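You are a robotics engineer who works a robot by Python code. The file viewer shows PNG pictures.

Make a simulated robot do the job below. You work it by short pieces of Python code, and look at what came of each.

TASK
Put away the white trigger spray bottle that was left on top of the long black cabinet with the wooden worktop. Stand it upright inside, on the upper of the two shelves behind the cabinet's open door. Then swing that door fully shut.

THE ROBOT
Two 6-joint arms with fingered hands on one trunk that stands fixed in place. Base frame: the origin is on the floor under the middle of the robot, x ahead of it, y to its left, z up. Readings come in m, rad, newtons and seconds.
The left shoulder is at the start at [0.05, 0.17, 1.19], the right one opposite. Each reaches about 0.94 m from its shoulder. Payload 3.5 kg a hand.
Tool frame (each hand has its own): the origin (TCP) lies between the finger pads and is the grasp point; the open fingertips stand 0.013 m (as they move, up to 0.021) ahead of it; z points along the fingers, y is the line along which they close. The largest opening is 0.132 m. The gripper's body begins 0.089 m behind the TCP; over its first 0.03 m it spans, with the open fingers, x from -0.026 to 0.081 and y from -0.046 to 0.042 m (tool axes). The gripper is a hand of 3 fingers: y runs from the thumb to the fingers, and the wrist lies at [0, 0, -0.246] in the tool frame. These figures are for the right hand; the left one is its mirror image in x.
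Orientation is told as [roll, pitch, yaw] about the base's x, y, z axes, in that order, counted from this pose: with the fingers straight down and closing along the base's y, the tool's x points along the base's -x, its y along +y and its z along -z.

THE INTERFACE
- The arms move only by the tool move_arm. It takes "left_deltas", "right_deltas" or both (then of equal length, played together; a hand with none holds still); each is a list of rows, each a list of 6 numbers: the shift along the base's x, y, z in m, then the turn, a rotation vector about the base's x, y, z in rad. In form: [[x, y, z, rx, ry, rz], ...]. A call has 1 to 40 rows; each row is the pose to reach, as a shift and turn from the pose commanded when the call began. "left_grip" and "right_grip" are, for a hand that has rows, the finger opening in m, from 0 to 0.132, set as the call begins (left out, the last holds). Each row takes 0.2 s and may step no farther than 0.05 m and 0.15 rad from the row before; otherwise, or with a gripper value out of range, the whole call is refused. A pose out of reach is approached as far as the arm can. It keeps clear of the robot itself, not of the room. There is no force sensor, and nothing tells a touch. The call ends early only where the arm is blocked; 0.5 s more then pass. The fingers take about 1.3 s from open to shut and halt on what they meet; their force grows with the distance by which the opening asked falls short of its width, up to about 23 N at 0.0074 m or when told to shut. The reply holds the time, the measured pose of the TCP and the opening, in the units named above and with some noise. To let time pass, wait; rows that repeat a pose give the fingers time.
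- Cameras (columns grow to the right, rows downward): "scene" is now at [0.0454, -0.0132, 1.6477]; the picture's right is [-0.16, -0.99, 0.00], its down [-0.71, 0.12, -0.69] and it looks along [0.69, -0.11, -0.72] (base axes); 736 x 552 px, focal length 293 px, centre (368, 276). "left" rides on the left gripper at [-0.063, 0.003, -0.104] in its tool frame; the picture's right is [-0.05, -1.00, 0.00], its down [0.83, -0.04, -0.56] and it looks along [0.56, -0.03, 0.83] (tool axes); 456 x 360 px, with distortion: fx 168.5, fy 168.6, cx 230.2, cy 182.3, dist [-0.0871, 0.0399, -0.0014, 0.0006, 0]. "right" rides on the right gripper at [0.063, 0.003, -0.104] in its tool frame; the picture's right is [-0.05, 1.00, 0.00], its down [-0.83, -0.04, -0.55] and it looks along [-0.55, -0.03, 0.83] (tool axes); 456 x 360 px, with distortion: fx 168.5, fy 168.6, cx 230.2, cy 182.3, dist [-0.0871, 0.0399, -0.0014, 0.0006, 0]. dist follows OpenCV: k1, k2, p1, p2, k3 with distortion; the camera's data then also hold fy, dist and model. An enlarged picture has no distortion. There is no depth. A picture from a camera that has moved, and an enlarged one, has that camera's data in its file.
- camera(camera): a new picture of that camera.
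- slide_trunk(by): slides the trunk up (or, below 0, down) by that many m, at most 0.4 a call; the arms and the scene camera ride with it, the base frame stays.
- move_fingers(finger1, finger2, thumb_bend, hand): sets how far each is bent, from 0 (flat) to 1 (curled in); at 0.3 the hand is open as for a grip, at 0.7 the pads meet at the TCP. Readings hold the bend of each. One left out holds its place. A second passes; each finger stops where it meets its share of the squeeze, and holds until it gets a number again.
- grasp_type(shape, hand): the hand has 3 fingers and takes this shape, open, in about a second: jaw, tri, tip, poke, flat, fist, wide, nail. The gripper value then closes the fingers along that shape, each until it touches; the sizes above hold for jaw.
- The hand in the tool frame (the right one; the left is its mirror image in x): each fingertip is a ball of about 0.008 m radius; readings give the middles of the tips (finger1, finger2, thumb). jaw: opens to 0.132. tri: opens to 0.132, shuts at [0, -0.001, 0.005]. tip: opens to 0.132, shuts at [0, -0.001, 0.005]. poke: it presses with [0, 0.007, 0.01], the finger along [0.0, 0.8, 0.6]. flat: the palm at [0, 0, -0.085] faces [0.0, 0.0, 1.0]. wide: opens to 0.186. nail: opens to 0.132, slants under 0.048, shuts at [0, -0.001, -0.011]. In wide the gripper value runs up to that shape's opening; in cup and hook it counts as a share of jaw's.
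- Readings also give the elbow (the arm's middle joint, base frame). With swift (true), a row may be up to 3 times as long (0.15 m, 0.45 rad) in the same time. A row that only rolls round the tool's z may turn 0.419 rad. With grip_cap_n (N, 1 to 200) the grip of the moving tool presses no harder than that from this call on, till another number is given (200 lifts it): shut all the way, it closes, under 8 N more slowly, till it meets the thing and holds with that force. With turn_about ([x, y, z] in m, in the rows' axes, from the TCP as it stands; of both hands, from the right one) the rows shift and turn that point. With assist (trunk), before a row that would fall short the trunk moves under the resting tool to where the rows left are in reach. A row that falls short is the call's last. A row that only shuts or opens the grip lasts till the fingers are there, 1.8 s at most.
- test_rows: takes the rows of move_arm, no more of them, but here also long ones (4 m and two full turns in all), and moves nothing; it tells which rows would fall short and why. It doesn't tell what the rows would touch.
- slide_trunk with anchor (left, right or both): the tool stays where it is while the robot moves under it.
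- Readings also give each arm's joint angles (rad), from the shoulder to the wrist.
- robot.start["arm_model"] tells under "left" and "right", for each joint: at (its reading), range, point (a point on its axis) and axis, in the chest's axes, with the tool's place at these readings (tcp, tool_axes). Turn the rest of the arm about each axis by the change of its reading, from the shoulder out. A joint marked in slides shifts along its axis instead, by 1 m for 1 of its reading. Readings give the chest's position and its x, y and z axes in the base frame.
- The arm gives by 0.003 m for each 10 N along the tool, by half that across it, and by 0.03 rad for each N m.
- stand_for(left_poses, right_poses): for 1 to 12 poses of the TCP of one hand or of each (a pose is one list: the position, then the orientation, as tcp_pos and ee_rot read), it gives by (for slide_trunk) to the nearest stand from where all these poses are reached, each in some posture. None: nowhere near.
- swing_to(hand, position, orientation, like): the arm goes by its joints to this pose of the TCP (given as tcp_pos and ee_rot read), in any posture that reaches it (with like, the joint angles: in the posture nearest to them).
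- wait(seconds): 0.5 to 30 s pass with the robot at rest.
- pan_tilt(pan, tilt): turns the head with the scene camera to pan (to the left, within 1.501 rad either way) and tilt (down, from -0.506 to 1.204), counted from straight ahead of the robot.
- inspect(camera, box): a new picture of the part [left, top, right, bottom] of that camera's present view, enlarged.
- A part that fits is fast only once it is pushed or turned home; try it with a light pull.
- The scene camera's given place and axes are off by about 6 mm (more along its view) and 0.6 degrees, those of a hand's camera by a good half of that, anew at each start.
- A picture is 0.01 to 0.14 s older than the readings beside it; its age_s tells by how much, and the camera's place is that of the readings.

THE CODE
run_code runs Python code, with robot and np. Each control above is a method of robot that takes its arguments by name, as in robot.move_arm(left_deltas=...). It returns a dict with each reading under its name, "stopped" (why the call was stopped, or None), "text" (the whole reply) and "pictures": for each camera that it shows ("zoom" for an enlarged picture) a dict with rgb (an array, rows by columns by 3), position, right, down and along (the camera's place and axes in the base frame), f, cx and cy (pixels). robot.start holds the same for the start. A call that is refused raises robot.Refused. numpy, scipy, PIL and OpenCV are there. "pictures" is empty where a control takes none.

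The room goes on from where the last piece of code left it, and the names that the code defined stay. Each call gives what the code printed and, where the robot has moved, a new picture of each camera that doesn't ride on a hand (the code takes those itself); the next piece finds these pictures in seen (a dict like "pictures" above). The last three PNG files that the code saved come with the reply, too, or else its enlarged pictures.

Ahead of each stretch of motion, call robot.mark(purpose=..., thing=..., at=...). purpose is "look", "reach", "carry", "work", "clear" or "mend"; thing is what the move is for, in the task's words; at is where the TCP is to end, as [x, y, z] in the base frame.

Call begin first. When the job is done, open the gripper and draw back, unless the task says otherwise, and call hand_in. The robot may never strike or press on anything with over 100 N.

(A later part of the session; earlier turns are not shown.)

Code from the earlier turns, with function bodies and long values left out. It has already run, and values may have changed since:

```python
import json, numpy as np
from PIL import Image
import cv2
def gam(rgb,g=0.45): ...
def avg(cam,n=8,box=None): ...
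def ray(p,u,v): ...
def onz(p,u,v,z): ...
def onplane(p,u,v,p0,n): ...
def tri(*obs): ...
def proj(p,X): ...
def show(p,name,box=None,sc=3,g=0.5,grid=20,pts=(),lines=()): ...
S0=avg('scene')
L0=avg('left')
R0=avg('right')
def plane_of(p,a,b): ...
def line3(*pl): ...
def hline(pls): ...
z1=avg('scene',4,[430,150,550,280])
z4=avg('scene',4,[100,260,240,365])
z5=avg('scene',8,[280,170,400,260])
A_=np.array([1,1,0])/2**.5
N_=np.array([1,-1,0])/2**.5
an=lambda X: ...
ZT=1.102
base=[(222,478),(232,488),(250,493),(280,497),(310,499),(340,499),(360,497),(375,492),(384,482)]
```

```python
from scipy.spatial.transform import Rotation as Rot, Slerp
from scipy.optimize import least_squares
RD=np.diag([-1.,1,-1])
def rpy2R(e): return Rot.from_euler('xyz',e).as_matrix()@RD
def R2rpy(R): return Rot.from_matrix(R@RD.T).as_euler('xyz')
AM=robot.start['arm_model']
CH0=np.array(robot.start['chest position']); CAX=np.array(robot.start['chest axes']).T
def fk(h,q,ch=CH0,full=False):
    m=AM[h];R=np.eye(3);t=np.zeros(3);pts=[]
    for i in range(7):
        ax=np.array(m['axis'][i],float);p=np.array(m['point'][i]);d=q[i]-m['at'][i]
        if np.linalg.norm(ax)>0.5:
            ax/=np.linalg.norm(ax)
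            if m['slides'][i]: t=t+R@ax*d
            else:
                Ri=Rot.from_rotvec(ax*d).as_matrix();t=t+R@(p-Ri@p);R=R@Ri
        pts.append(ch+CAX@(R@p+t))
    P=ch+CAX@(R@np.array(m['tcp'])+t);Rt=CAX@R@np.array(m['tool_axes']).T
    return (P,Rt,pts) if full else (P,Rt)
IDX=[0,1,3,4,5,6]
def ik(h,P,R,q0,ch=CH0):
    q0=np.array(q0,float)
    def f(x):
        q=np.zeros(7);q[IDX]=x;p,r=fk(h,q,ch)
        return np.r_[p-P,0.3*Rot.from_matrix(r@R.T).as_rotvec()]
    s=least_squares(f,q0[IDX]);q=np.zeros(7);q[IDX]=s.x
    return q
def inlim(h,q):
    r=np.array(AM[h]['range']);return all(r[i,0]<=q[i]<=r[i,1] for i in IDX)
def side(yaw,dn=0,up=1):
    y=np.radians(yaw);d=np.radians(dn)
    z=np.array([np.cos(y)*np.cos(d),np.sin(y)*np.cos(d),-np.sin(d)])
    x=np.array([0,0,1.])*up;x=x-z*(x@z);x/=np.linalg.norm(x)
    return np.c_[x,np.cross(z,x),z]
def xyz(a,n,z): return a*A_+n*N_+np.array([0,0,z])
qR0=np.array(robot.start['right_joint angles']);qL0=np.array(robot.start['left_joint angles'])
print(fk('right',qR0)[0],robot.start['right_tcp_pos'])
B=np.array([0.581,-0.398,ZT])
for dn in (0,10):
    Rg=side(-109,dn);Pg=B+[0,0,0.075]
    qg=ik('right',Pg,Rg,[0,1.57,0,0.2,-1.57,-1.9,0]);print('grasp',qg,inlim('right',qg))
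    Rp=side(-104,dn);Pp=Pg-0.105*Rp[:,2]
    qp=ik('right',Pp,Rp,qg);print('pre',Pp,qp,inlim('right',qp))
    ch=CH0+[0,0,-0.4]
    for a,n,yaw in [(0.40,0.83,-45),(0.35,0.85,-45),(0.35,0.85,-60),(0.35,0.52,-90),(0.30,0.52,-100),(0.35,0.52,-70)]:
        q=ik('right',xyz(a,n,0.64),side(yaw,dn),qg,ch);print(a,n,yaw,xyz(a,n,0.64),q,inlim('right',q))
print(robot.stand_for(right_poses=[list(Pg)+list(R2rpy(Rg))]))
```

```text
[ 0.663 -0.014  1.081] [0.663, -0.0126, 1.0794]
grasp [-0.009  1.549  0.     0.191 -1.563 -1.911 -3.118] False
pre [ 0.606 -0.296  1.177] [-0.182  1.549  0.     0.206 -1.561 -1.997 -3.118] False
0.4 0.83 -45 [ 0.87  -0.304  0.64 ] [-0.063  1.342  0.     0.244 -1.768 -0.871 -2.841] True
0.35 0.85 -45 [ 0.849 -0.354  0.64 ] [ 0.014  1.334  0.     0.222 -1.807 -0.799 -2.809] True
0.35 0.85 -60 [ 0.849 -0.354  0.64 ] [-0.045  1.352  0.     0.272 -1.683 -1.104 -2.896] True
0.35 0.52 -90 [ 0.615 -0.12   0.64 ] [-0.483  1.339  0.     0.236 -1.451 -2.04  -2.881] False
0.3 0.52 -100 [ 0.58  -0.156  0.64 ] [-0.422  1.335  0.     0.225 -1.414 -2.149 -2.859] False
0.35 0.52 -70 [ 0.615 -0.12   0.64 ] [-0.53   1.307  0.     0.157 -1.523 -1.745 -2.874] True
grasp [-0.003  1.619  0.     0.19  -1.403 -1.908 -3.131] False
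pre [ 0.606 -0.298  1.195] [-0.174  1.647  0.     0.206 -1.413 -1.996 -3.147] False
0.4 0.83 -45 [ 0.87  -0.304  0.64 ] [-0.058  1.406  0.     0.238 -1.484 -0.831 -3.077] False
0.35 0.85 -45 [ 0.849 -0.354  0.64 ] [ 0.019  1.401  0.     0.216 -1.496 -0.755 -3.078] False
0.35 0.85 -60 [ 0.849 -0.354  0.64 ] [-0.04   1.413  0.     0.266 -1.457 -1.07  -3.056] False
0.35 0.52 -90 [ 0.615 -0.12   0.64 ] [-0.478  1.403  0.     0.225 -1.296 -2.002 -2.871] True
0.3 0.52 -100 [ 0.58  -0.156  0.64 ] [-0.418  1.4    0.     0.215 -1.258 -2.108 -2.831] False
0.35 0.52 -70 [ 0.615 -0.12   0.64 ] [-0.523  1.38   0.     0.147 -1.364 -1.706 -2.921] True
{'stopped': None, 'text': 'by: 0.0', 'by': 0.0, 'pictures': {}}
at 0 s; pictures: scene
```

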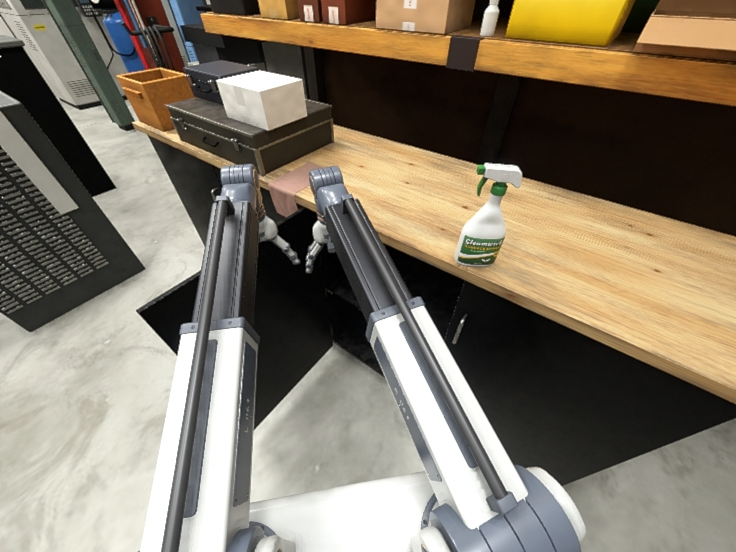

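```python
def box_pts(lo,hi,n=3):
    return np.array(np.meshgrid(*[np.linspace(a,b,n) for a,b in zip(lo,hi)])).reshape(3,-1).T
def hand_pts(h,op=0.132):
    w=op/2+0.018
    P=[box_pts([-0.026,-0.046,-0.138],[0.028,0.046,-0.085]),box_pts([0.026,-0.025,-0.13],[0.085,0.025,-0.089]),box_pts([-0.042,-0.042,-0.29],[0.042,0.042,-0.138])]
    for s in (1,-1):
        for t in np.linspace(0,1,5):
            P.append([[x,s*(0.046+(w-0.046)*min(1,t*1.3)),-0.085+t*0.105] for x in (-0.024,0.024)])
    P=np.vstack(P)
    if h=='left':P[:,0]*=-1
    return P
def sd_box(P,lo,hi):
    d=np.maximum(np.array(lo)-P,P-np.array(hi));return np.linalg.norm(np.maximum(d,0),axis=1)+np.minimum(d.max(1),0)
def AN(P): return np.c_[P@A_,P@N_,P[:,2]]
def sm(t): return t*t*(3-2*t)
def jpath(h,qs,n,ch=CH0):
    from scipy.interpolate import CubicSpline
    qs=np.array(qs);d=np.r_[0,np.cumsum(np.linalg.norm(np.diff(qs,axis=0)*[2,2,0,3,1,1,0.6],axis=1))];d/=d[-1]
    cs=CubicSpline(d,qs,bc_type='natural')
    return [cs(ease((i+1)/n)) for i in range(n)]
def ease(t,a=0.25):
    v=1/(1-a)
    if t<a:return v*t*t/(2*a)
    if t>1-a:return 1-v*(1-t)**2/(2*a)
    return v*(t-a/2)
CMD={'right':(np.array(robot.start['right_tcp_pos']),rpy2R([0,0,0])),'left':(np.array(robot.start['left_tcp_pos']),rpy2R([0,0,0]))}
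def rows_of(h,poses):
    P0,R0_=CMD[h]
    return [list(map(float,np.r_[P-P0,Rot.from_matrix(R@R0_.T).as_rotvec()])) for P,R in poses]
def steps(h,poses):
    pr=[CMD[h]]+list(poses)
    return max(np.linalg.norm(b[0]-a[0]) for a,b in zip(pr,pr[1:])),max(Rot.from_matrix(b[1]@a[1].T).magnitude() for a,b in zip(pr,pr[1:]))
DN=22
Rg=side(-109,DN,-1);Pg=B+[0,0,0.078]-0.012*Rg[:,2]+[0,0,0]
qg=ik('right',Pg,Rg,[0,1.7,0,0.2,-1.2,-1.9,0]);print('grasp',Pg,qg,inlim('right',qg))
Rp=side(-104,DN,-1);Pp=Pg-0.095*side(-108,DN,-1)[:,2]
qp=ik('right',Pp,Rp,qg);print('pre',Pp,qp,inlim('right',qp))
HP=hand_pts('right')
qs=jpath('right',[qR0,qp],18)
poses=[fk('right',q) for q in qs]
for q,(P,R) in zip(qs,poses):
    W=HP@R.T+P
    print(P,'top clr %.3f'%sd_box(AN(W),[-2,0.635,1.065],[2,1.3,1.105]).min(),'bottle %.3f'%np.linalg.norm((W-B)[:,:2],axis=1).min())
W=HP@Rg.T+Pg;print('grasp clr',sd_box(AN(W),[-2,0.635,1.065],[2,1.3,1.105]).min())
print(steps('right',poses))
print(robot.test_rows(right_deltas=rows_of('right',poses+[(Pg,Rg)]))['text'])
ch=CH0+[0,0,-0.4]
for a,n,yaw in [(0.40,0.84,-45),(0.32,0.84,-60),(0.32,0.84,-70),(0.28,0.52,-90),(0.25,0.52,-100),(0.32,0.52,-70)]:
    q=ik('right',xyz(a,n,0.64),side(yaw,DN,-1),qg,ch);print(a,n,yaw,xyz(a,n,0.64),q,inlim('right',q))
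```

```text
grasp [ 0.585 -0.387  1.184] [ 0.002  1.712  0.     0.195 -1.212 -1.928 -0.011] True
pre [ 0.612 -0.304  1.22 ] [-0.142  1.764  0.     0.215 -1.234 -1.999 -0.043] True
[ 0.663 -0.017  1.081] top clr 0.078 bottle 0.303
[ 0.664 -0.026  1.081] top clr 0.073 bottle 0.294
[ 0.664 -0.041  1.081] top clr 0.064 bottle 0.279
[ 0.665 -0.062  1.082] top clr 0.054 bottle 0.260
[ 0.665 -0.089  1.086] top clr 0.043 bottle 0.234
[ 0.664 -0.115  1.091] top clr 0.034 bottle 0.207
[ 0.662 -0.14   1.098] top clr 0.029 bottle 0.182
[ 0.659 -0.165  1.107] top clr 0.022 bottle 0.160
[ 0.656 -0.188  1.117] top clr -0.004 bottle 0.142
[ 0.651 -0.21   1.129] top clr -0.013 bottle 0.126
[ 0.646 -0.23   1.143] top clr -0.011 bottle 0.115
[ 0.64  -0.249  1.157] top clr -0.005 bottle 0.107
[ 0.633 -0.266  1.173] top clr 0.016 bottle 0.102
[ 0.626 -0.281  1.189] top clr 0.038 bottle 0.101
[ 0.62  -0.292  1.202] top clr 0.058 bottle 0.102
[ 0.616 -0.299  1.212] top clr 0.073 bottle 0.104
[ 0.613 -0.302  1.218] top clr 0.073 bottle 0.105
[ 0.612 -0.304  1.22 ] top clr 0.074 bottle 0.105
grasp clr 0.034024638296830334
(np.float64(0.026805838311605115), 0.15879031259085458)
every row is in reach
right fingertips at the last pose, as now bent (base frame): [[0.654, -0.413, 1.173], [0.651, -0.421, 1.195], [0.512, -0.368, 1.184]]
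0.4 0.84 -45 [ 0.877 -0.311  0.64 ] [-0.031  1.484  0.     0.248 -1.131 -0.843 -0.236] True
0.32 0.84 -60 [ 0.82  -0.368  0.64 ] [-0.001  1.482  0.     0.238 -1.179 -1.054 -0.12 ] True
0.32 0.84 -70 [ 0.82  -0.368  0.64 ] [-0.025  1.487  0.     0.274 -1.193 -1.239 -0.044] True
0.28 0.52 -90 [ 0.566 -0.17   0.64 ] [-0.418  1.468  0.     0.147 -1.119 -1.913  0.265] True
0.25 0.52 -100 [ 0.544 -0.191  0.64 ] [-0.366  1.469  0.     0.155 -1.084 -2.022  0.323] False
0.32 0.52 -70 [ 0.594 -0.141  0.64 ] [-0.482  1.46   0.     0.109 -1.173 -1.652  0.153] True
at 0 s; pictures: scene
```

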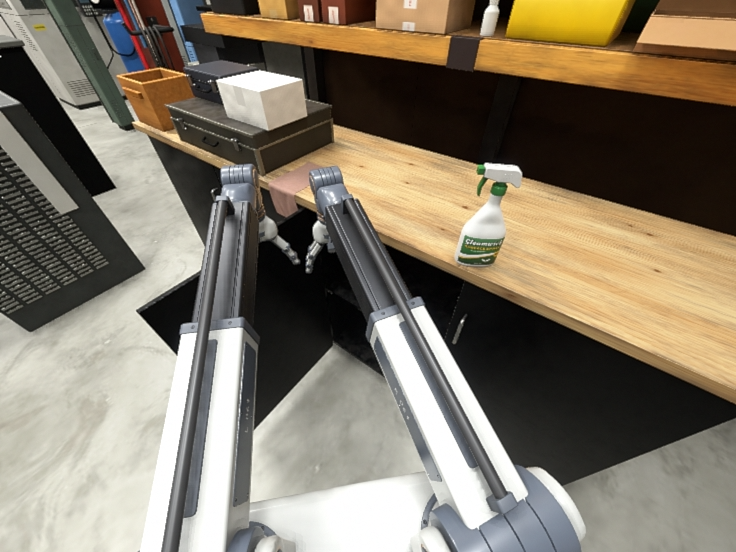

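```python
Rp=side(-102,DN,-1);Pp=Pg-0.095*side(-107,DN,-1)[:,2]
qp=ik('right',Pp,Rp,qg);print('pre',Pp,qp,inlim('right',qp))
qm=(qR0+qp)/2+[0,0.10,0,-0.005,0,0,0]
qs=jpath('right',[qR0,qm,qp],21)
poses=[fk('right',q) for q in qs]
HL=hand_pts('left')@CMD['left'][1].T+CMD['left'][0]
for q,(P,R) in zip(qs,poses):
    W=HP@R.T+P
    print(P,'top clr %.3f'%sd_box(AN(W),[-2,0.635,1.065],[2,1.3,1.105]).min(),'bottle %.3f'%np.linalg.norm((W-B)[:,:2],axis=1).min(),'left %.3f'%np.linalg.norm(W[:,None]-HL[None],axis=2).min())
print(steps('right',poses))
print(robot.test_rows(right_deltas=rows_of('right',poses+[(Pg,Rg)]))['text'])
```

```text
pre [ 0.61  -0.303  1.22 ] [-0.148  1.767  0.     0.206 -1.234 -1.972 -0.056] True
[ 0.663 -0.016  1.082] top clr 0.079 bottle 0.304 left 0.028
[ 0.664 -0.023  1.085] top clr 0.074 bottle 0.297 left 0.031
[ 0.665 -0.034  1.091] top clr 0.068 bottle 0.287 left 0.038
[ 0.666 -0.049  1.099] top clr 0.059 bottle 0.272 left 0.051
[ 0.667 -0.069  1.11 ] top clr 0.050 bottle 0.255 left 0.071
[ 0.667 -0.092  1.123] top clr 0.045 bottle 0.231 left 0.096
[ 0.665 -0.114  1.136] top clr 0.051 bottle 0.207 left 0.099
[ 0.663 -0.136  1.148] top clr 0.054 bottle 0.186 left 0.100
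[ 0.66  -0.157  1.16 ] top clr 0.035 bottle 0.166 left 0.102
[ 0.656 -0.178  1.171] top clr 0.033 bottle 0.148 left 0.105
[ 0.652 -0.198  1.179] top clr 0.034 bottle 0.133 left 0.109
[ 0.647 -0.216  1.187] top clr 0.028 bottle 0.121 left 0.115
[ 0.642 -0.233  1.193] top clr 0.035 bottle 0.112 left 0.122
[ 0.636 -0.249  1.199] top clr 0.042 bottle 0.106 left 0.130
[ 0.63  -0.264  1.204] top clr 0.051 bottle 0.102 left 0.138
[ 0.624 -0.277  1.208] top clr 0.059 bottle 0.101 left 0.143
[ 0.619 -0.288  1.212] top clr 0.068 bottle 0.101 left 0.144
[ 0.615 -0.295  1.216] top clr 0.075 bottle 0.102 left 0.144
[ 0.613 -0.3    1.218] top clr 0.079 bottle 0.103 left 0.144
[ 0.611 -0.302  1.22 ] top clr 0.077 bottle 0.103 left 0.145
[ 0.61  -0.303  1.22 ] top clr 0.076 bottle 0.103 left 0.146
(np.float64(0.026154523789264833), 0.13460840932972123)
every row is in reach
right fingertips at the last pose, as now bent (base frame): [[0.654, -0.413, 1.173], [0.651, -0.421, 1.195], [0.512, -0.368, 1.184]]
at 0 s; pictures: scene
```

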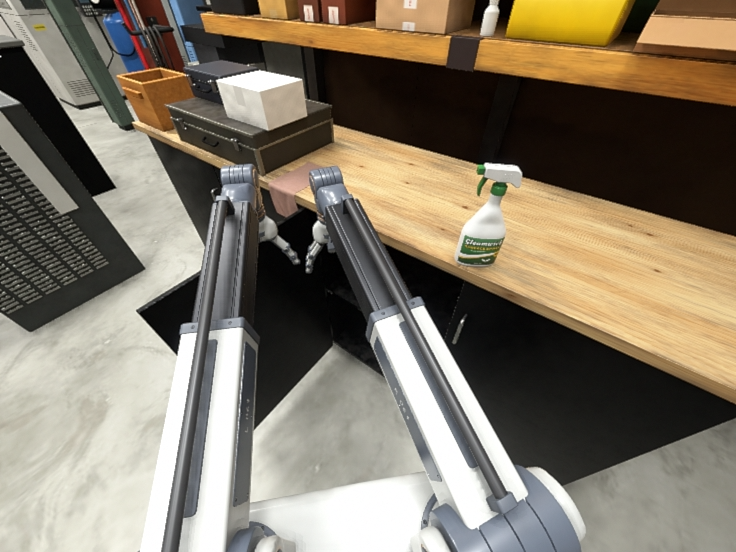

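```python
def go(right=None,left=None,**kw):
    a={}
    if right is not None:a['right_deltas']=rows_of('right',right)
    if left is not None:a['left_deltas']=rows_of('left',left)
    r=robot.move_arm(**a,**kw)
    for h,ps in (('right',right),('left',left)):
        if ps is not None:
            CMD[h]=(np.array(ps[-1][0]),np.array(ps[-1][1]))
            print(h,'at',r[h+'_tcp_pos'],'err',np.round((np.array(r[h+'_tcp_pos'])-CMD[h][0])*1000,1),'rot err',Rot.from_matrix(rpy2R(r[h+'_ee_rot'])@CMD[h][1].T).as_rotvec(),'open',r[h+'_opening'],'q',r[h+'_joint angles'])
    print('stopped',r['stopped'],'t',r['t'],'chest',r['chest position'])
    global RD_;RD_=r
    return r
qm=(qR0+qp)/2+[0,0.115,0,-0.008,0,0,0]
poses=[fk('right',q) for q in jpath('right',[qR0,qm,qp],21)]
robot.mark(purpose='reach',thing='white trigger spray bottle',at=[float(v) for v in Pg])
r=go(right=poses,right_grip=0.132)
print(r['text'])
R1=avg('right',4);S1=avg('scene',2)
show(R1,'R1.png',sc=3,g=0.9,lines=[(B,B+[0,0,0.263]),(xyz(-0.3,0.638,ZT),xyz(0.4,0.638,ZT))])
print({k:v for k,v in R1.items() if k!='rgb'})
```

```text
right at [0.6092, -0.304, 1.222] err [-1.2 -0.8  1.9] rot err [-0.002  0.001 -0.003] open 0.1316 q [-0.147, 1.77, 0.0, 0.206, -1.239, -1.974, -0.061]
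stopped None t 5.3 chest [0.0017, -0.0002, 1.1897]
t: 5.3
left_tcp_pos: [0.685, 0.1703, 1.0873]
left_ee_rot: [0.001, 0.002, -0.001]
left_opening: 0.1319
left_shape: jaw
left_bend: [0.3, 0.3, 0.3]
left_fingertips: [[-0.0116, 0.0748, 0.0053], [0.0117, 0.0744, 0.0053], [-0.0005, -0.0751, 0.0038]]
left_joint angles: [0.0, 1.798, 0.0, 0.229, 0.0, -1.798, 1.571]
left_elbow: [0.5838, 0.1734, 1.3137]
right_tcp_pos: [0.6092, -0.304, 1.222]
right_ee_rot: [-0.002, -1.189, -1.781]
right_opening: 0.1316
right_shape: jaw
right_bend: [0.3, 0.3, 0.3]
right_fingertips: [[0.0126, 0.0749, 0.005], [-0.0121, 0.0737, 0.0052], [0.0004, -0.0753, 0.0035]]
right_joint angles: [-0.147, 1.77, 0.0, 0.206, -1.239, -1.974, -0.061]
right_elbow: [0.56, -0.0966, 1.2927]
right joints allow a turn about the tool's z of: [2.967, -2.793]
trunk travel left (down, up): [-0.675, 0.035]
chest position: [0.0017, -0.0002, 1.1897]
chest axes: [[1.0, 0.0, -0.0012], [0.0, 1.0, -0.0001], [0.0012, 0.0001, 1.0]]
head pan, tilt: [-0.161, 0.803]
{'position': array([ 0.638, -0.188,  1.201]), 'right': array([ 0.972, -0.229,  0.047]), 'down': array([0.002, 0.21 , 0.978]), 'along': array([-0.234, -0.95 ,  0.205]), 'f': 168.5, 'cx': 230.2, 'cy': 182.3, 'fy': 168.6, 'dist': array([-0.087,  0.04 , -0.001,  0.001,  0.   ]), 'model': 'radial', 'age_s': 0.067}
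at 5 s; pictures: scene, R1.png
```

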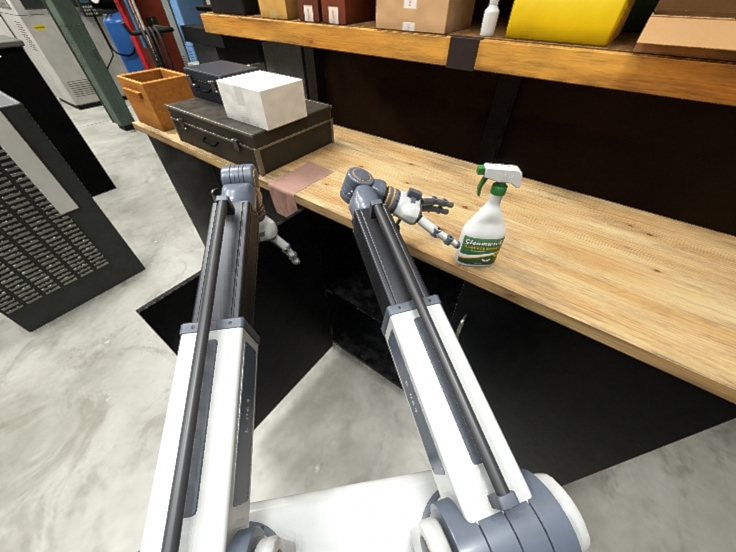

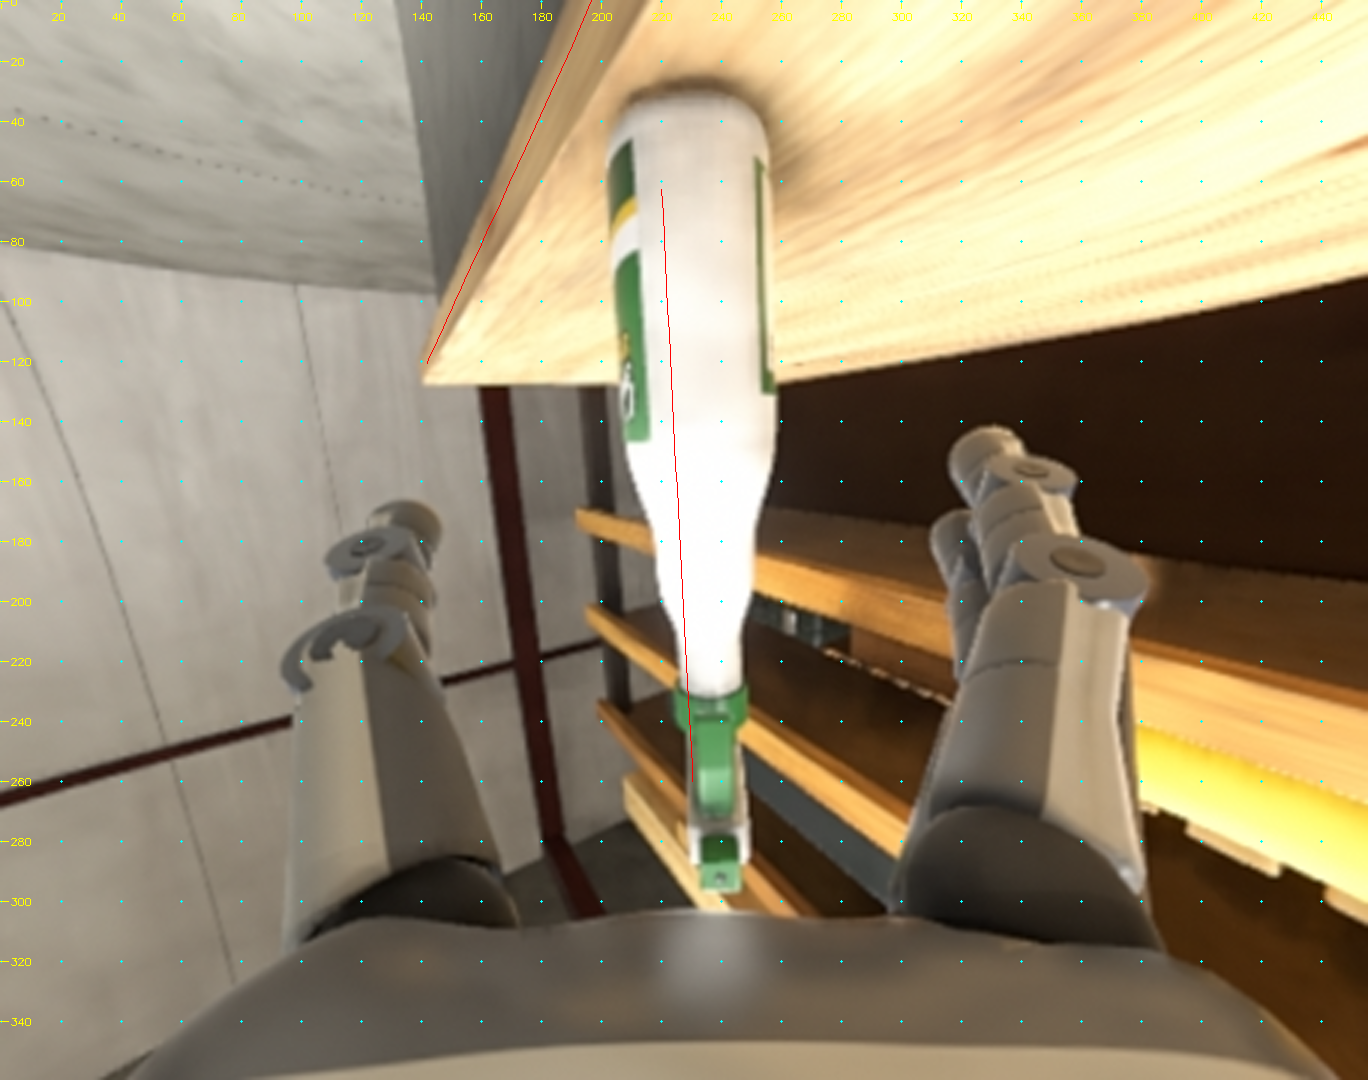

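```python
feat={'nozzle':((314,84),(239.5,292)),'labelTL':((262,360),(215.5,146)),'labelBL':((229,468),(210,46)),'cap':((406,166),(236.5,234.5)),'trig':((320,195),(237.5,232.5))}
for k,(a,b) in feat.items(): print(k,tri((z1,*a),(R1,*b)))
for u,v in [(214,2),(200,22),(170,73),(143,122)]:
    print([an(onz(R1,u,v,z)) for z in (1.09,1.10,1.11)])
# directions of the bottle's sides from the hand camera
for u,v in [(203,70),(256,70),(207,130),(258.5,130),(226,220),(247,220),(240,292),(231,31),(209,46),(251.5,52)]:
    o,d=ray(R1,u,v);print(u,v,np.degrees(np.arctan2(d[1],d[0])),d[2]/np.hypot(d[0],d[1]))
z6=avg('scene',3,[390,150,540,280]);
Pm=np.array(r['right_tcp_pos']);Rm=rpy2R(r['right_ee_rot'])
tips=[Pm+Rm@np.array(t) for t in r['right_fingertips']]
show(z6,'z6.png',sc=2,g=0.9,grid=40,pts=tips)
print([proj(z6,t) for t in tips])
z7=avg('scene',10,[310,220,480,400]);show(z7,'z7.png',sc=2,g=0.4,grid=40)
```

```text
nozzle (array([ 0.603, -0.339,  1.356]), [0.0041, 0.0041])
labelTL (array([ 0.583, -0.347,  1.196]), [0.0042, 0.0042])
labelBL (array([ 0.584, -0.348,  1.107]), [0.0032, 0.0032])
cap (array([ 0.589, -0.396,  1.316]), [0.0057, 0.0057])
trig (array([ 0.599, -0.36 ,  1.294]), [0.0038, 0.0038])
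[array([0.186, 0.657, 1.09 ]), array([0.198, 0.65 , 1.1  ]), array([0.21 , 0.644, 1.11 ])]
[array([0.163, 0.655, 1.09 ]), array([0.177, 0.648, 1.1  ]), array([0.191, 0.642, 1.11 ])]
[array([0.05 , 0.653, 1.09 ]), array([0.074, 0.647, 1.1  ]), array([0.098, 0.64 , 1.11 ])]
[array([-0.407,  0.65 ,  1.09 ]), array([-0.342,  0.644,  1.1  ]), array([-0.277,  0.638,  1.11 ])]
203 70 -110.64248876025931 -0.421028071885082
256 70 -94.15770748359374 -0.4053499072486131
207 130 -110.60082205225103 -0.10257485982399547
258.5 130 -93.80060102982291 -0.08833150099435383
226 220 -106.04710236055142 0.45322114741617314
247 220 -98.37233514301258 0.4585939301967018
240 292 -101.98520201577344 1.029997855510351
231 31 -101.41396774606304 -0.6069640619941375
209 46 -108.34618428083377 -0.5399437217213822
251.5 52 -95.3945718736524 -0.4970404817088152
[array([272.276, 246.153]), array([294.574, 215.844]), array([316.908, 381.752])]
at 5 s; pictures: z6.png, z7.png
```

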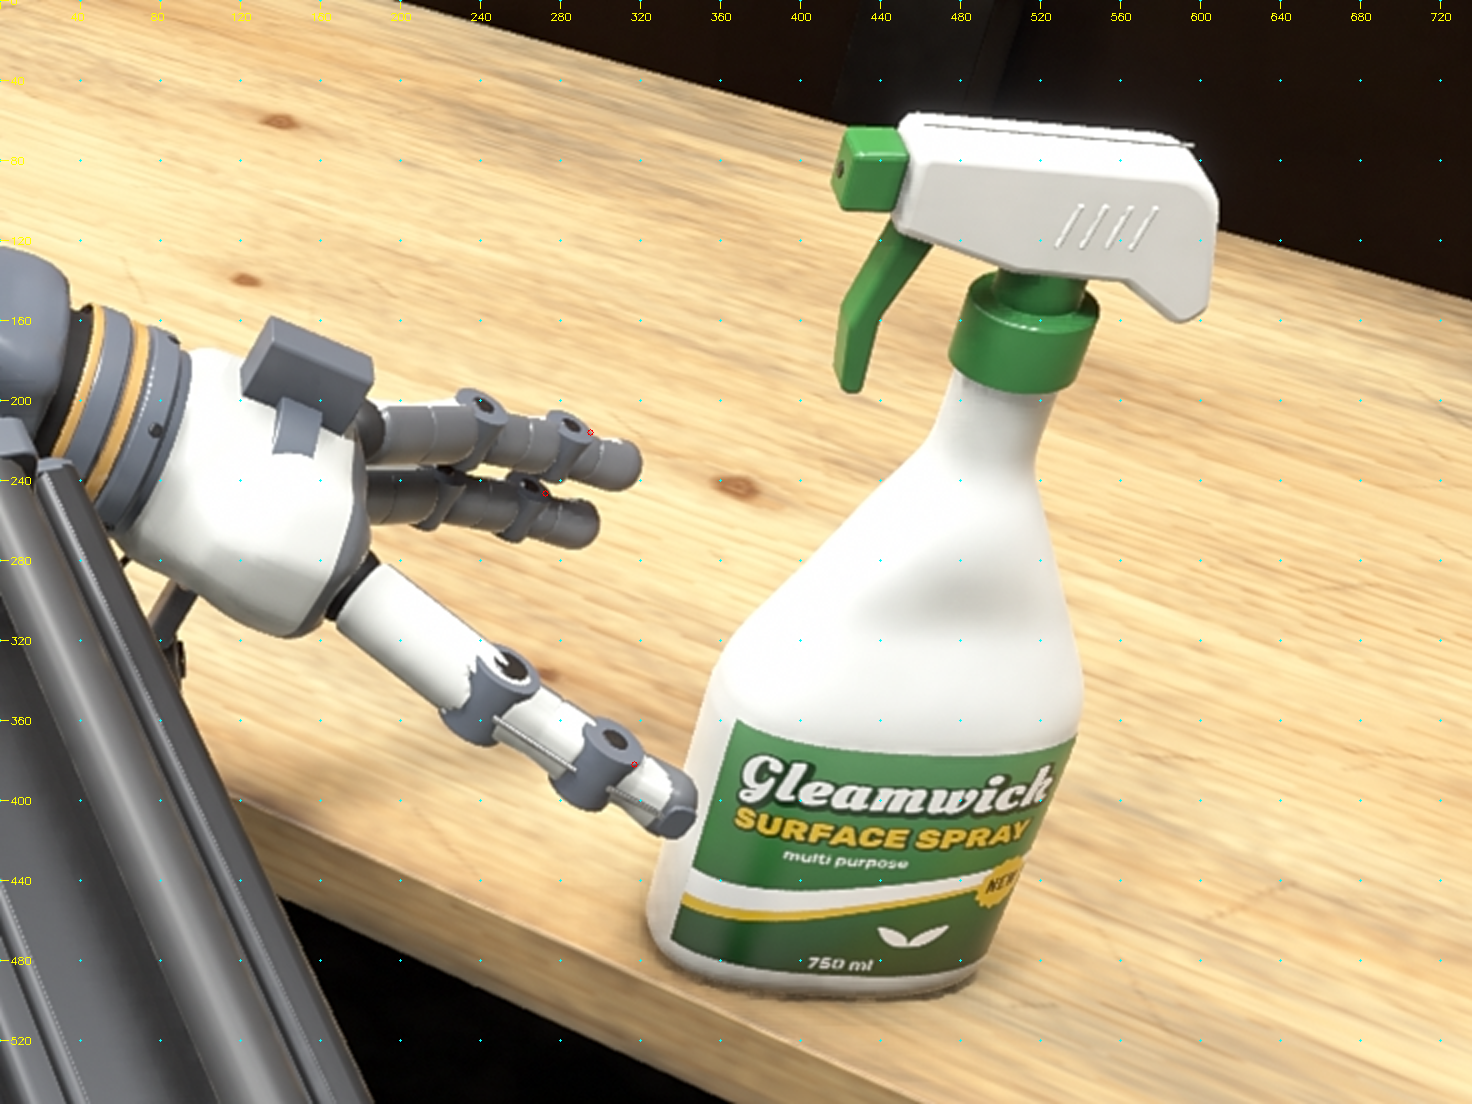

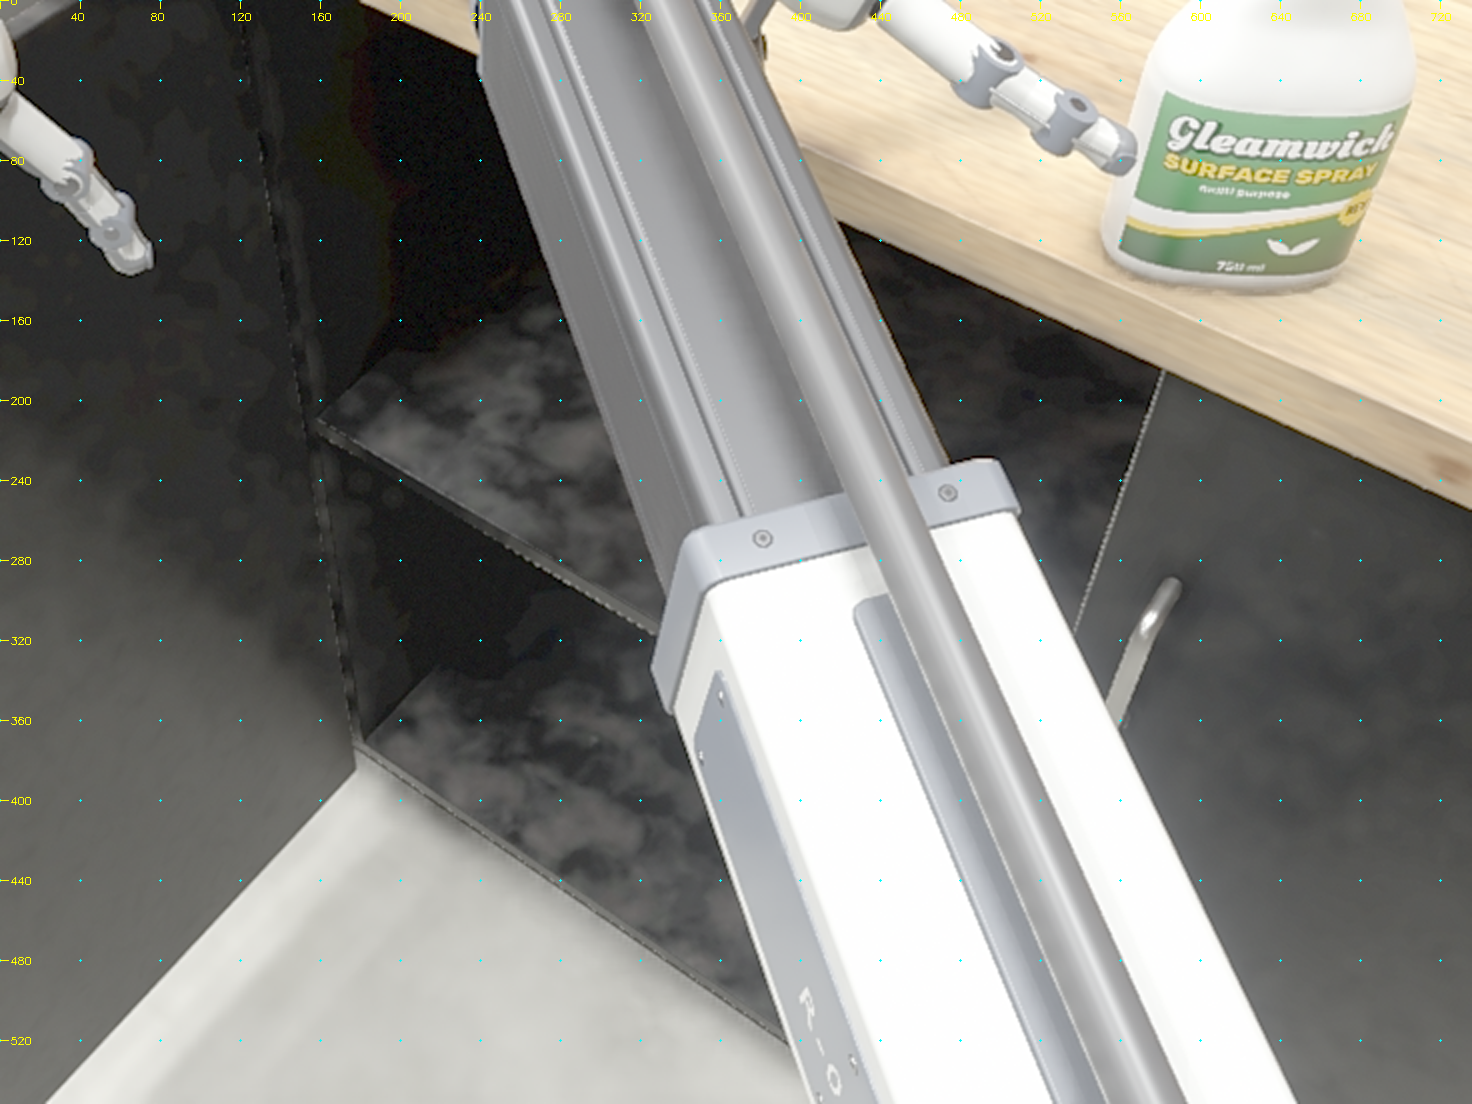

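```python
def corr(p,c):
    M=np.c_[p['right'],p['down'],p['along']];U,_,Vt=np.linalg.svd(M);M=U@Vt
    q=dict(p);q['position']=np.array(p['position'])+M@c[:3];M2=M@Rot.from_rotvec(c[3:]).as_matrix()
    q['right'],q['down'],q['along']=M2.T;return q
PL=np.array(r['left_tcp_pos']);RL=rpy2R(r['left_ee_rot']);ltips=[PL+RL@np.array(t) for t in r['left_fingertips']]
known=[('s',z6,tips[0],(287,261),2),('s',z6,tips[1],(308,232),2),('s',z6,tips[2],(333,402),3),('s',z7,ltips[2],(65,127),2.5),
       ('r',R1,tips[0],(328.5,154),1.5),('r',R1,tips[1],(320,180),2),('r',R1,tips[2],(135,177),2)]
for c,p,X,uv,s in known: print(c,proj(p,X),uv)
F={'nozzle':[('s',z1,(314,84),1),('r',R1,(239.5,292),.7)],'labelTL':[('s',z1,(262,360),1),('r',R1,(215.5,146),.7)],
   'labelBL':[('s',z1,(229,468),1),('r',R1,(210,46),1)],'cap':[('s',z1,(406,166),3),('r',R1,(236.5,234.5),2)],
   'hinge':[('s',S0,(332.5,345),1),('r',R0,(241,143),1),('l',L0,(261,6),2)],'dfree':[('r',R0,(318,64),1),('l',L0,(179.5,101),1)],
   'rdoor':[('r',R0,(162,75),1),('l',L0,(318,109),1)],'shelfL':[('s',z7,(157,210),2),('r',R0,(241,184),2)]}
names=list(F);X0=[tri(*[(p,*uv) for c,p,uv,s in F[k]])[0] for k in names]
def res(x):
    C={'s':x[:6],'r':x[6:12],'l':x[12:18]};X=x[18:].reshape(-1,3)
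    o=[x[:6]/[.005,.005,.008,.008,.008,.008],x[6:12]/([.003]*3+[.005]*3),x[12:18]/([.003]*3+[.005]*3)]
    for c,p,Y,uv,s in known:o.append((proj(corr(p,C[c]),Y)-uv)/s)
    for k,Y in zip(names,X):
        for c,p,uv,s in F[k]:o.append((proj(corr(p,C[c]),Y)-uv)/s)
    return np.concatenate(o)
sol=least_squares(res,np.r_[np.zeros(18),np.ravel(X0)]);x=sol.x
CC={'s':x[:6],'r':x[6:12],'l':x[12:18]};print({k:np.round(v,4).tolist() for k,v in CC.items()},sol.cost)
for k,Y in zip(names,x[18:].reshape(-1,3)):print(k,Y,an(Y))
cs=lambda p:corr(p,CC['s']);cr=lambda p:corr(p,CC['r']);cl=lambda p:corr(p,CC['l'])
print('top edge',line3(plane_of(cr(R1),(214,2),(143,122)),plane_of(cs(z6),(228,393),(440,550))),line3(plane_of(cr(R0),(2,247),(190,305)),plane_of(cs(z6),(120,397),(440,550))))
for z in (1.09,1.095,1.10,1.105):
    print(z,an(onz(cr(R1),200,22,z)),an(onz(cr(R0),60,263,z)),an(onz(cs(z6),300,482,z)),'base near end',onz(cr(R1),231,30,z))
for u,v in [(207,130),(258.5,130),(226,220),(247,220),(240,292),(209,46),(251.5,52),(215.5,146),(254,131)]:
    o,d=ray(cr(R1),u,v);print(u,v,o,np.degrees(np.arctan2(d[1],d[0])))
a=onz(cs(z1),357,62,1.365);b=onz(cs(z1),490,72,1.365);print(a,b,np.degrees(np.arctan2(*(b-a)[1::-1])))
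```

```text
s [272.276 246.153] (287, 261)
s [294.574 215.844] (308, 232)
s [316.908 381.752] (333, 402)
s [ 58.777 117.371] (65, 127)
r [333.786 152.976] (328.5, 154)
r [323.39 181.82] (320, 180)
r [131.954 177.854] (135, 177)
{'s': [-0.0059, -0.0045, 0.007, 0.0069, -0.0, -0.006], 'r': [0.0006, 0.0004, -0.0041, -0.0026, 0.0035, 0.0006], 'l': [-0.0005, 0.0004, -0.0, -0.0012, -0.0002, -0.0024]} 9.418426964992667
nozzle [ 0.608 -0.333  1.359] [0.194 0.666 1.359]
labelTL [ 0.59  -0.339  1.2  ] [0.177 0.656 1.2  ]
labelBL [ 0.59  -0.339  1.114] [0.178 0.657 1.114]
cap [ 0.594 -0.389  1.318] [0.145 0.695 1.318]
hinge [1.022 0.047 0.076] [0.756 0.689 0.076]
dfree [0.579 0.478 0.084] [0.748 0.071 0.084]
rdoor [ 0.585 -0.395  0.072] [0.135 0.693 0.072]
shelfL [0.996 0.035 0.616] [0.729 0.68  0.616]
top edge (array([ 0.443, -0.749,  0.808]), array([0.207, 0.772, 0.602])) (array([ 0.432, -0.457,  1.107]), array([-0.758, -0.652,  0.027]))
1.09 [0.166 0.654 1.09 ] [0.393 0.678 1.09 ] [0.197 0.658 1.09 ] base near end [ 0.604 -0.363  1.09 ]
1.095 [0.173 0.651 1.095] [0.395 0.665 1.095] [0.196 0.652 1.095] base near end [ 0.606 -0.355  1.095]
1.1 [0.18  0.647 1.1  ] [0.396 0.652 1.1  ] [0.194 0.647 1.1  ] base near end [ 0.607 -0.347  1.1  ]
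1.105 [0.187 0.644 1.105] [0.397 0.639 1.105] [0.193 0.641 1.105] base near end [ 0.609 -0.339  1.105]
207 130 [ 0.64  -0.184  1.201] -110.4026665892863
258.5 130 [ 0.64  -0.184  1.201] -93.60666651595885
226 220 [ 0.64  -0.184  1.201] -105.85016351499542
247 220 [ 0.64  -0.184  1.201] -98.16594531836374
240 292 [ 0.64  -0.184  1.201] -101.77697193643938
209 46 [ 0.64  -0.184  1.201] -108.14588026258268
251.5 52 [ 0.64  -0.184  1.201] -95.21186514659568
215.5 146 [ 0.64  -0.184  1.201] -107.95208181966385
254 131 [ 0.64  -0.184  1.201] -95.06367629702503
[ 0.617 -0.358  1.365] [ 0.596 -0.419  1.365] -108.36916807156685
at 5 s; pictures: none, as the robot has not moved
```

```python
ZT=1.103;B=np.array([0.595,-0.391,ZT])
def lin(h,P1,R1_,n,a=0.3):
    P0,R0_=CMD[h];sl=Slerp([0,1],Rot.from_matrix([R0_,R1_]))
    return [(P0+(np.array(P1)-P0)*ease((i+1)/n,a),sl(min(1,ease((i+1)/n,a))).as_matrix()) for i in range(n)]
Rg=side(-104,DN,-1);Pg=B+[0,0,0.076]-0.011*Rg[:,2]
print(Pg)
robot.mark(purpose='reach',thing='white trigger spray bottle',at=[float(v) for v in Pg])
r=go(right=lin('right',Pg,Rg,7))
R2=avg('right',2);show(R2,'R2.png',sc=2,g=0.9)
z8=avg('scene',1,[390,150,540,280]);show(z8,'z8.png',sc=1,g=0.9,grid=40)
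```

```text
[ 0.597 -0.381  1.183]
right at [0.5965, -0.3815, 1.1837] err [-1.  -0.4  0.6] rot err [-0.     0.005  0.006] open 0.1316 q [-0.016, 1.716, 0.0, 0.187, -1.213, -1.864, -0.045]
stopped None t 7.2 chest [0.0017, -0.0003, 1.1897]
at 7 s; pictures: scene, R2.png, z8.png
```

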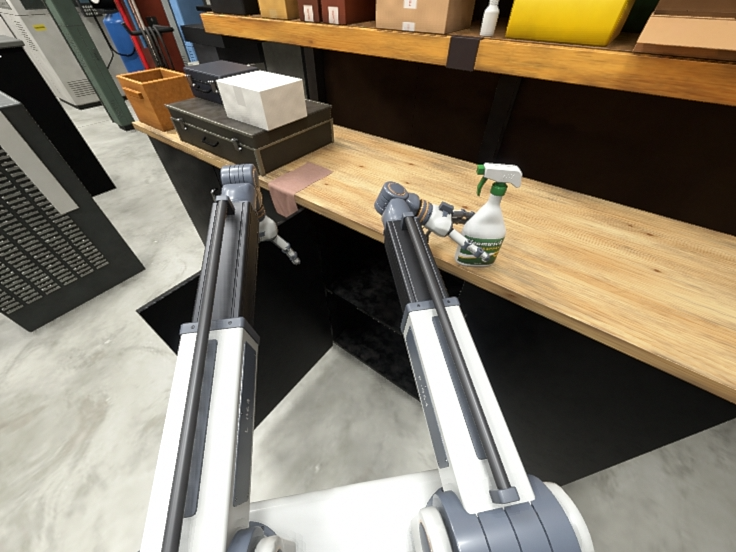

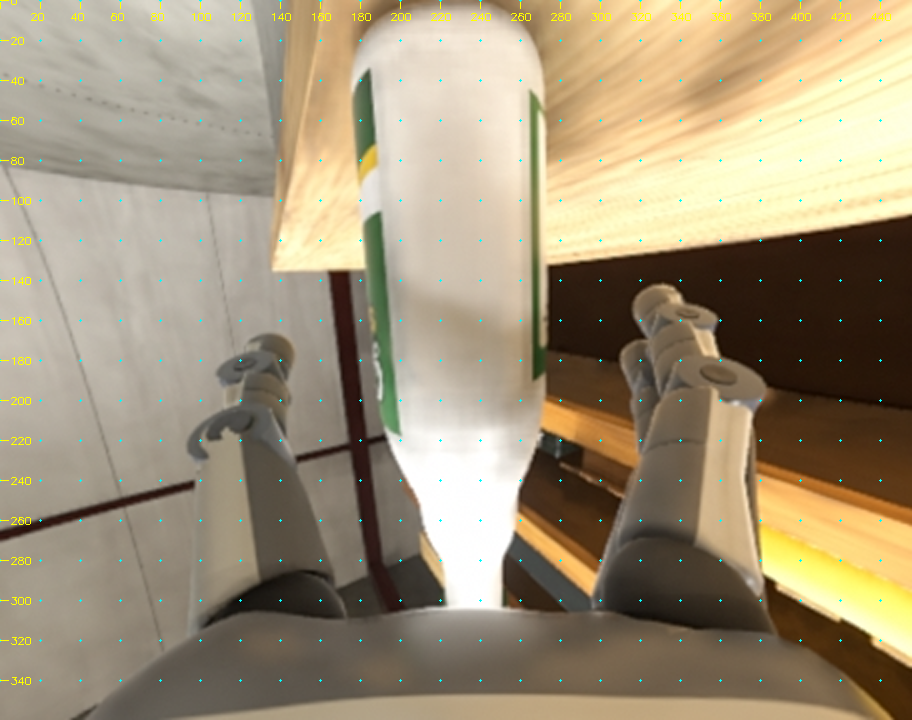

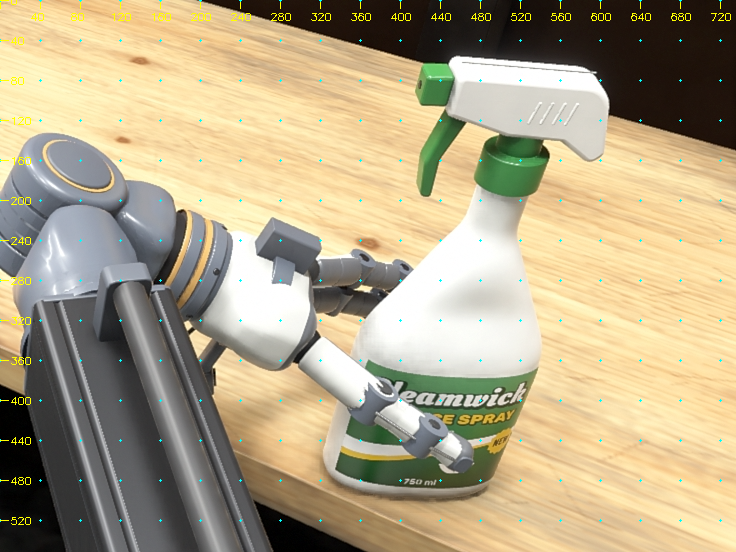

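```python
z9=avg('scene',12,[310,220,480,400])
r=go(right=[CMD['right']],right_grip=0.0)
print(r['right_bend'],r['right_fingertips'])
R3=avg('right',2);show(R3,'R3.png',sc=2,g=0.9)
z10=avg('scene',1,[390,150,540,280]);show(z10,'z10.png',sc=1,g=0.9,grid=40)
show(z9,'z9.png',sc=2,g=0.4,grid=40)
```

```text
right at [0.5966, -0.3818, 1.184] err [-0.9 -0.7  0.9] rot err [-0.     0.005  0.004] open 0.0497 q [-0.016, 1.716, 0.0, 0.187, -1.213, -1.862, -0.045]
stopped None t 11.5 chest [0.0016, -0.0004, 1.1897]
[0.55, 0.55, 0.55] [[0.0125, 0.0332, 0.005], [-0.0113, 0.0329, 0.0048], [-0.0004, -0.0339, 0.0046]]
at 12 s; pictures: scene, R3.png, z10.png, z9.png
```

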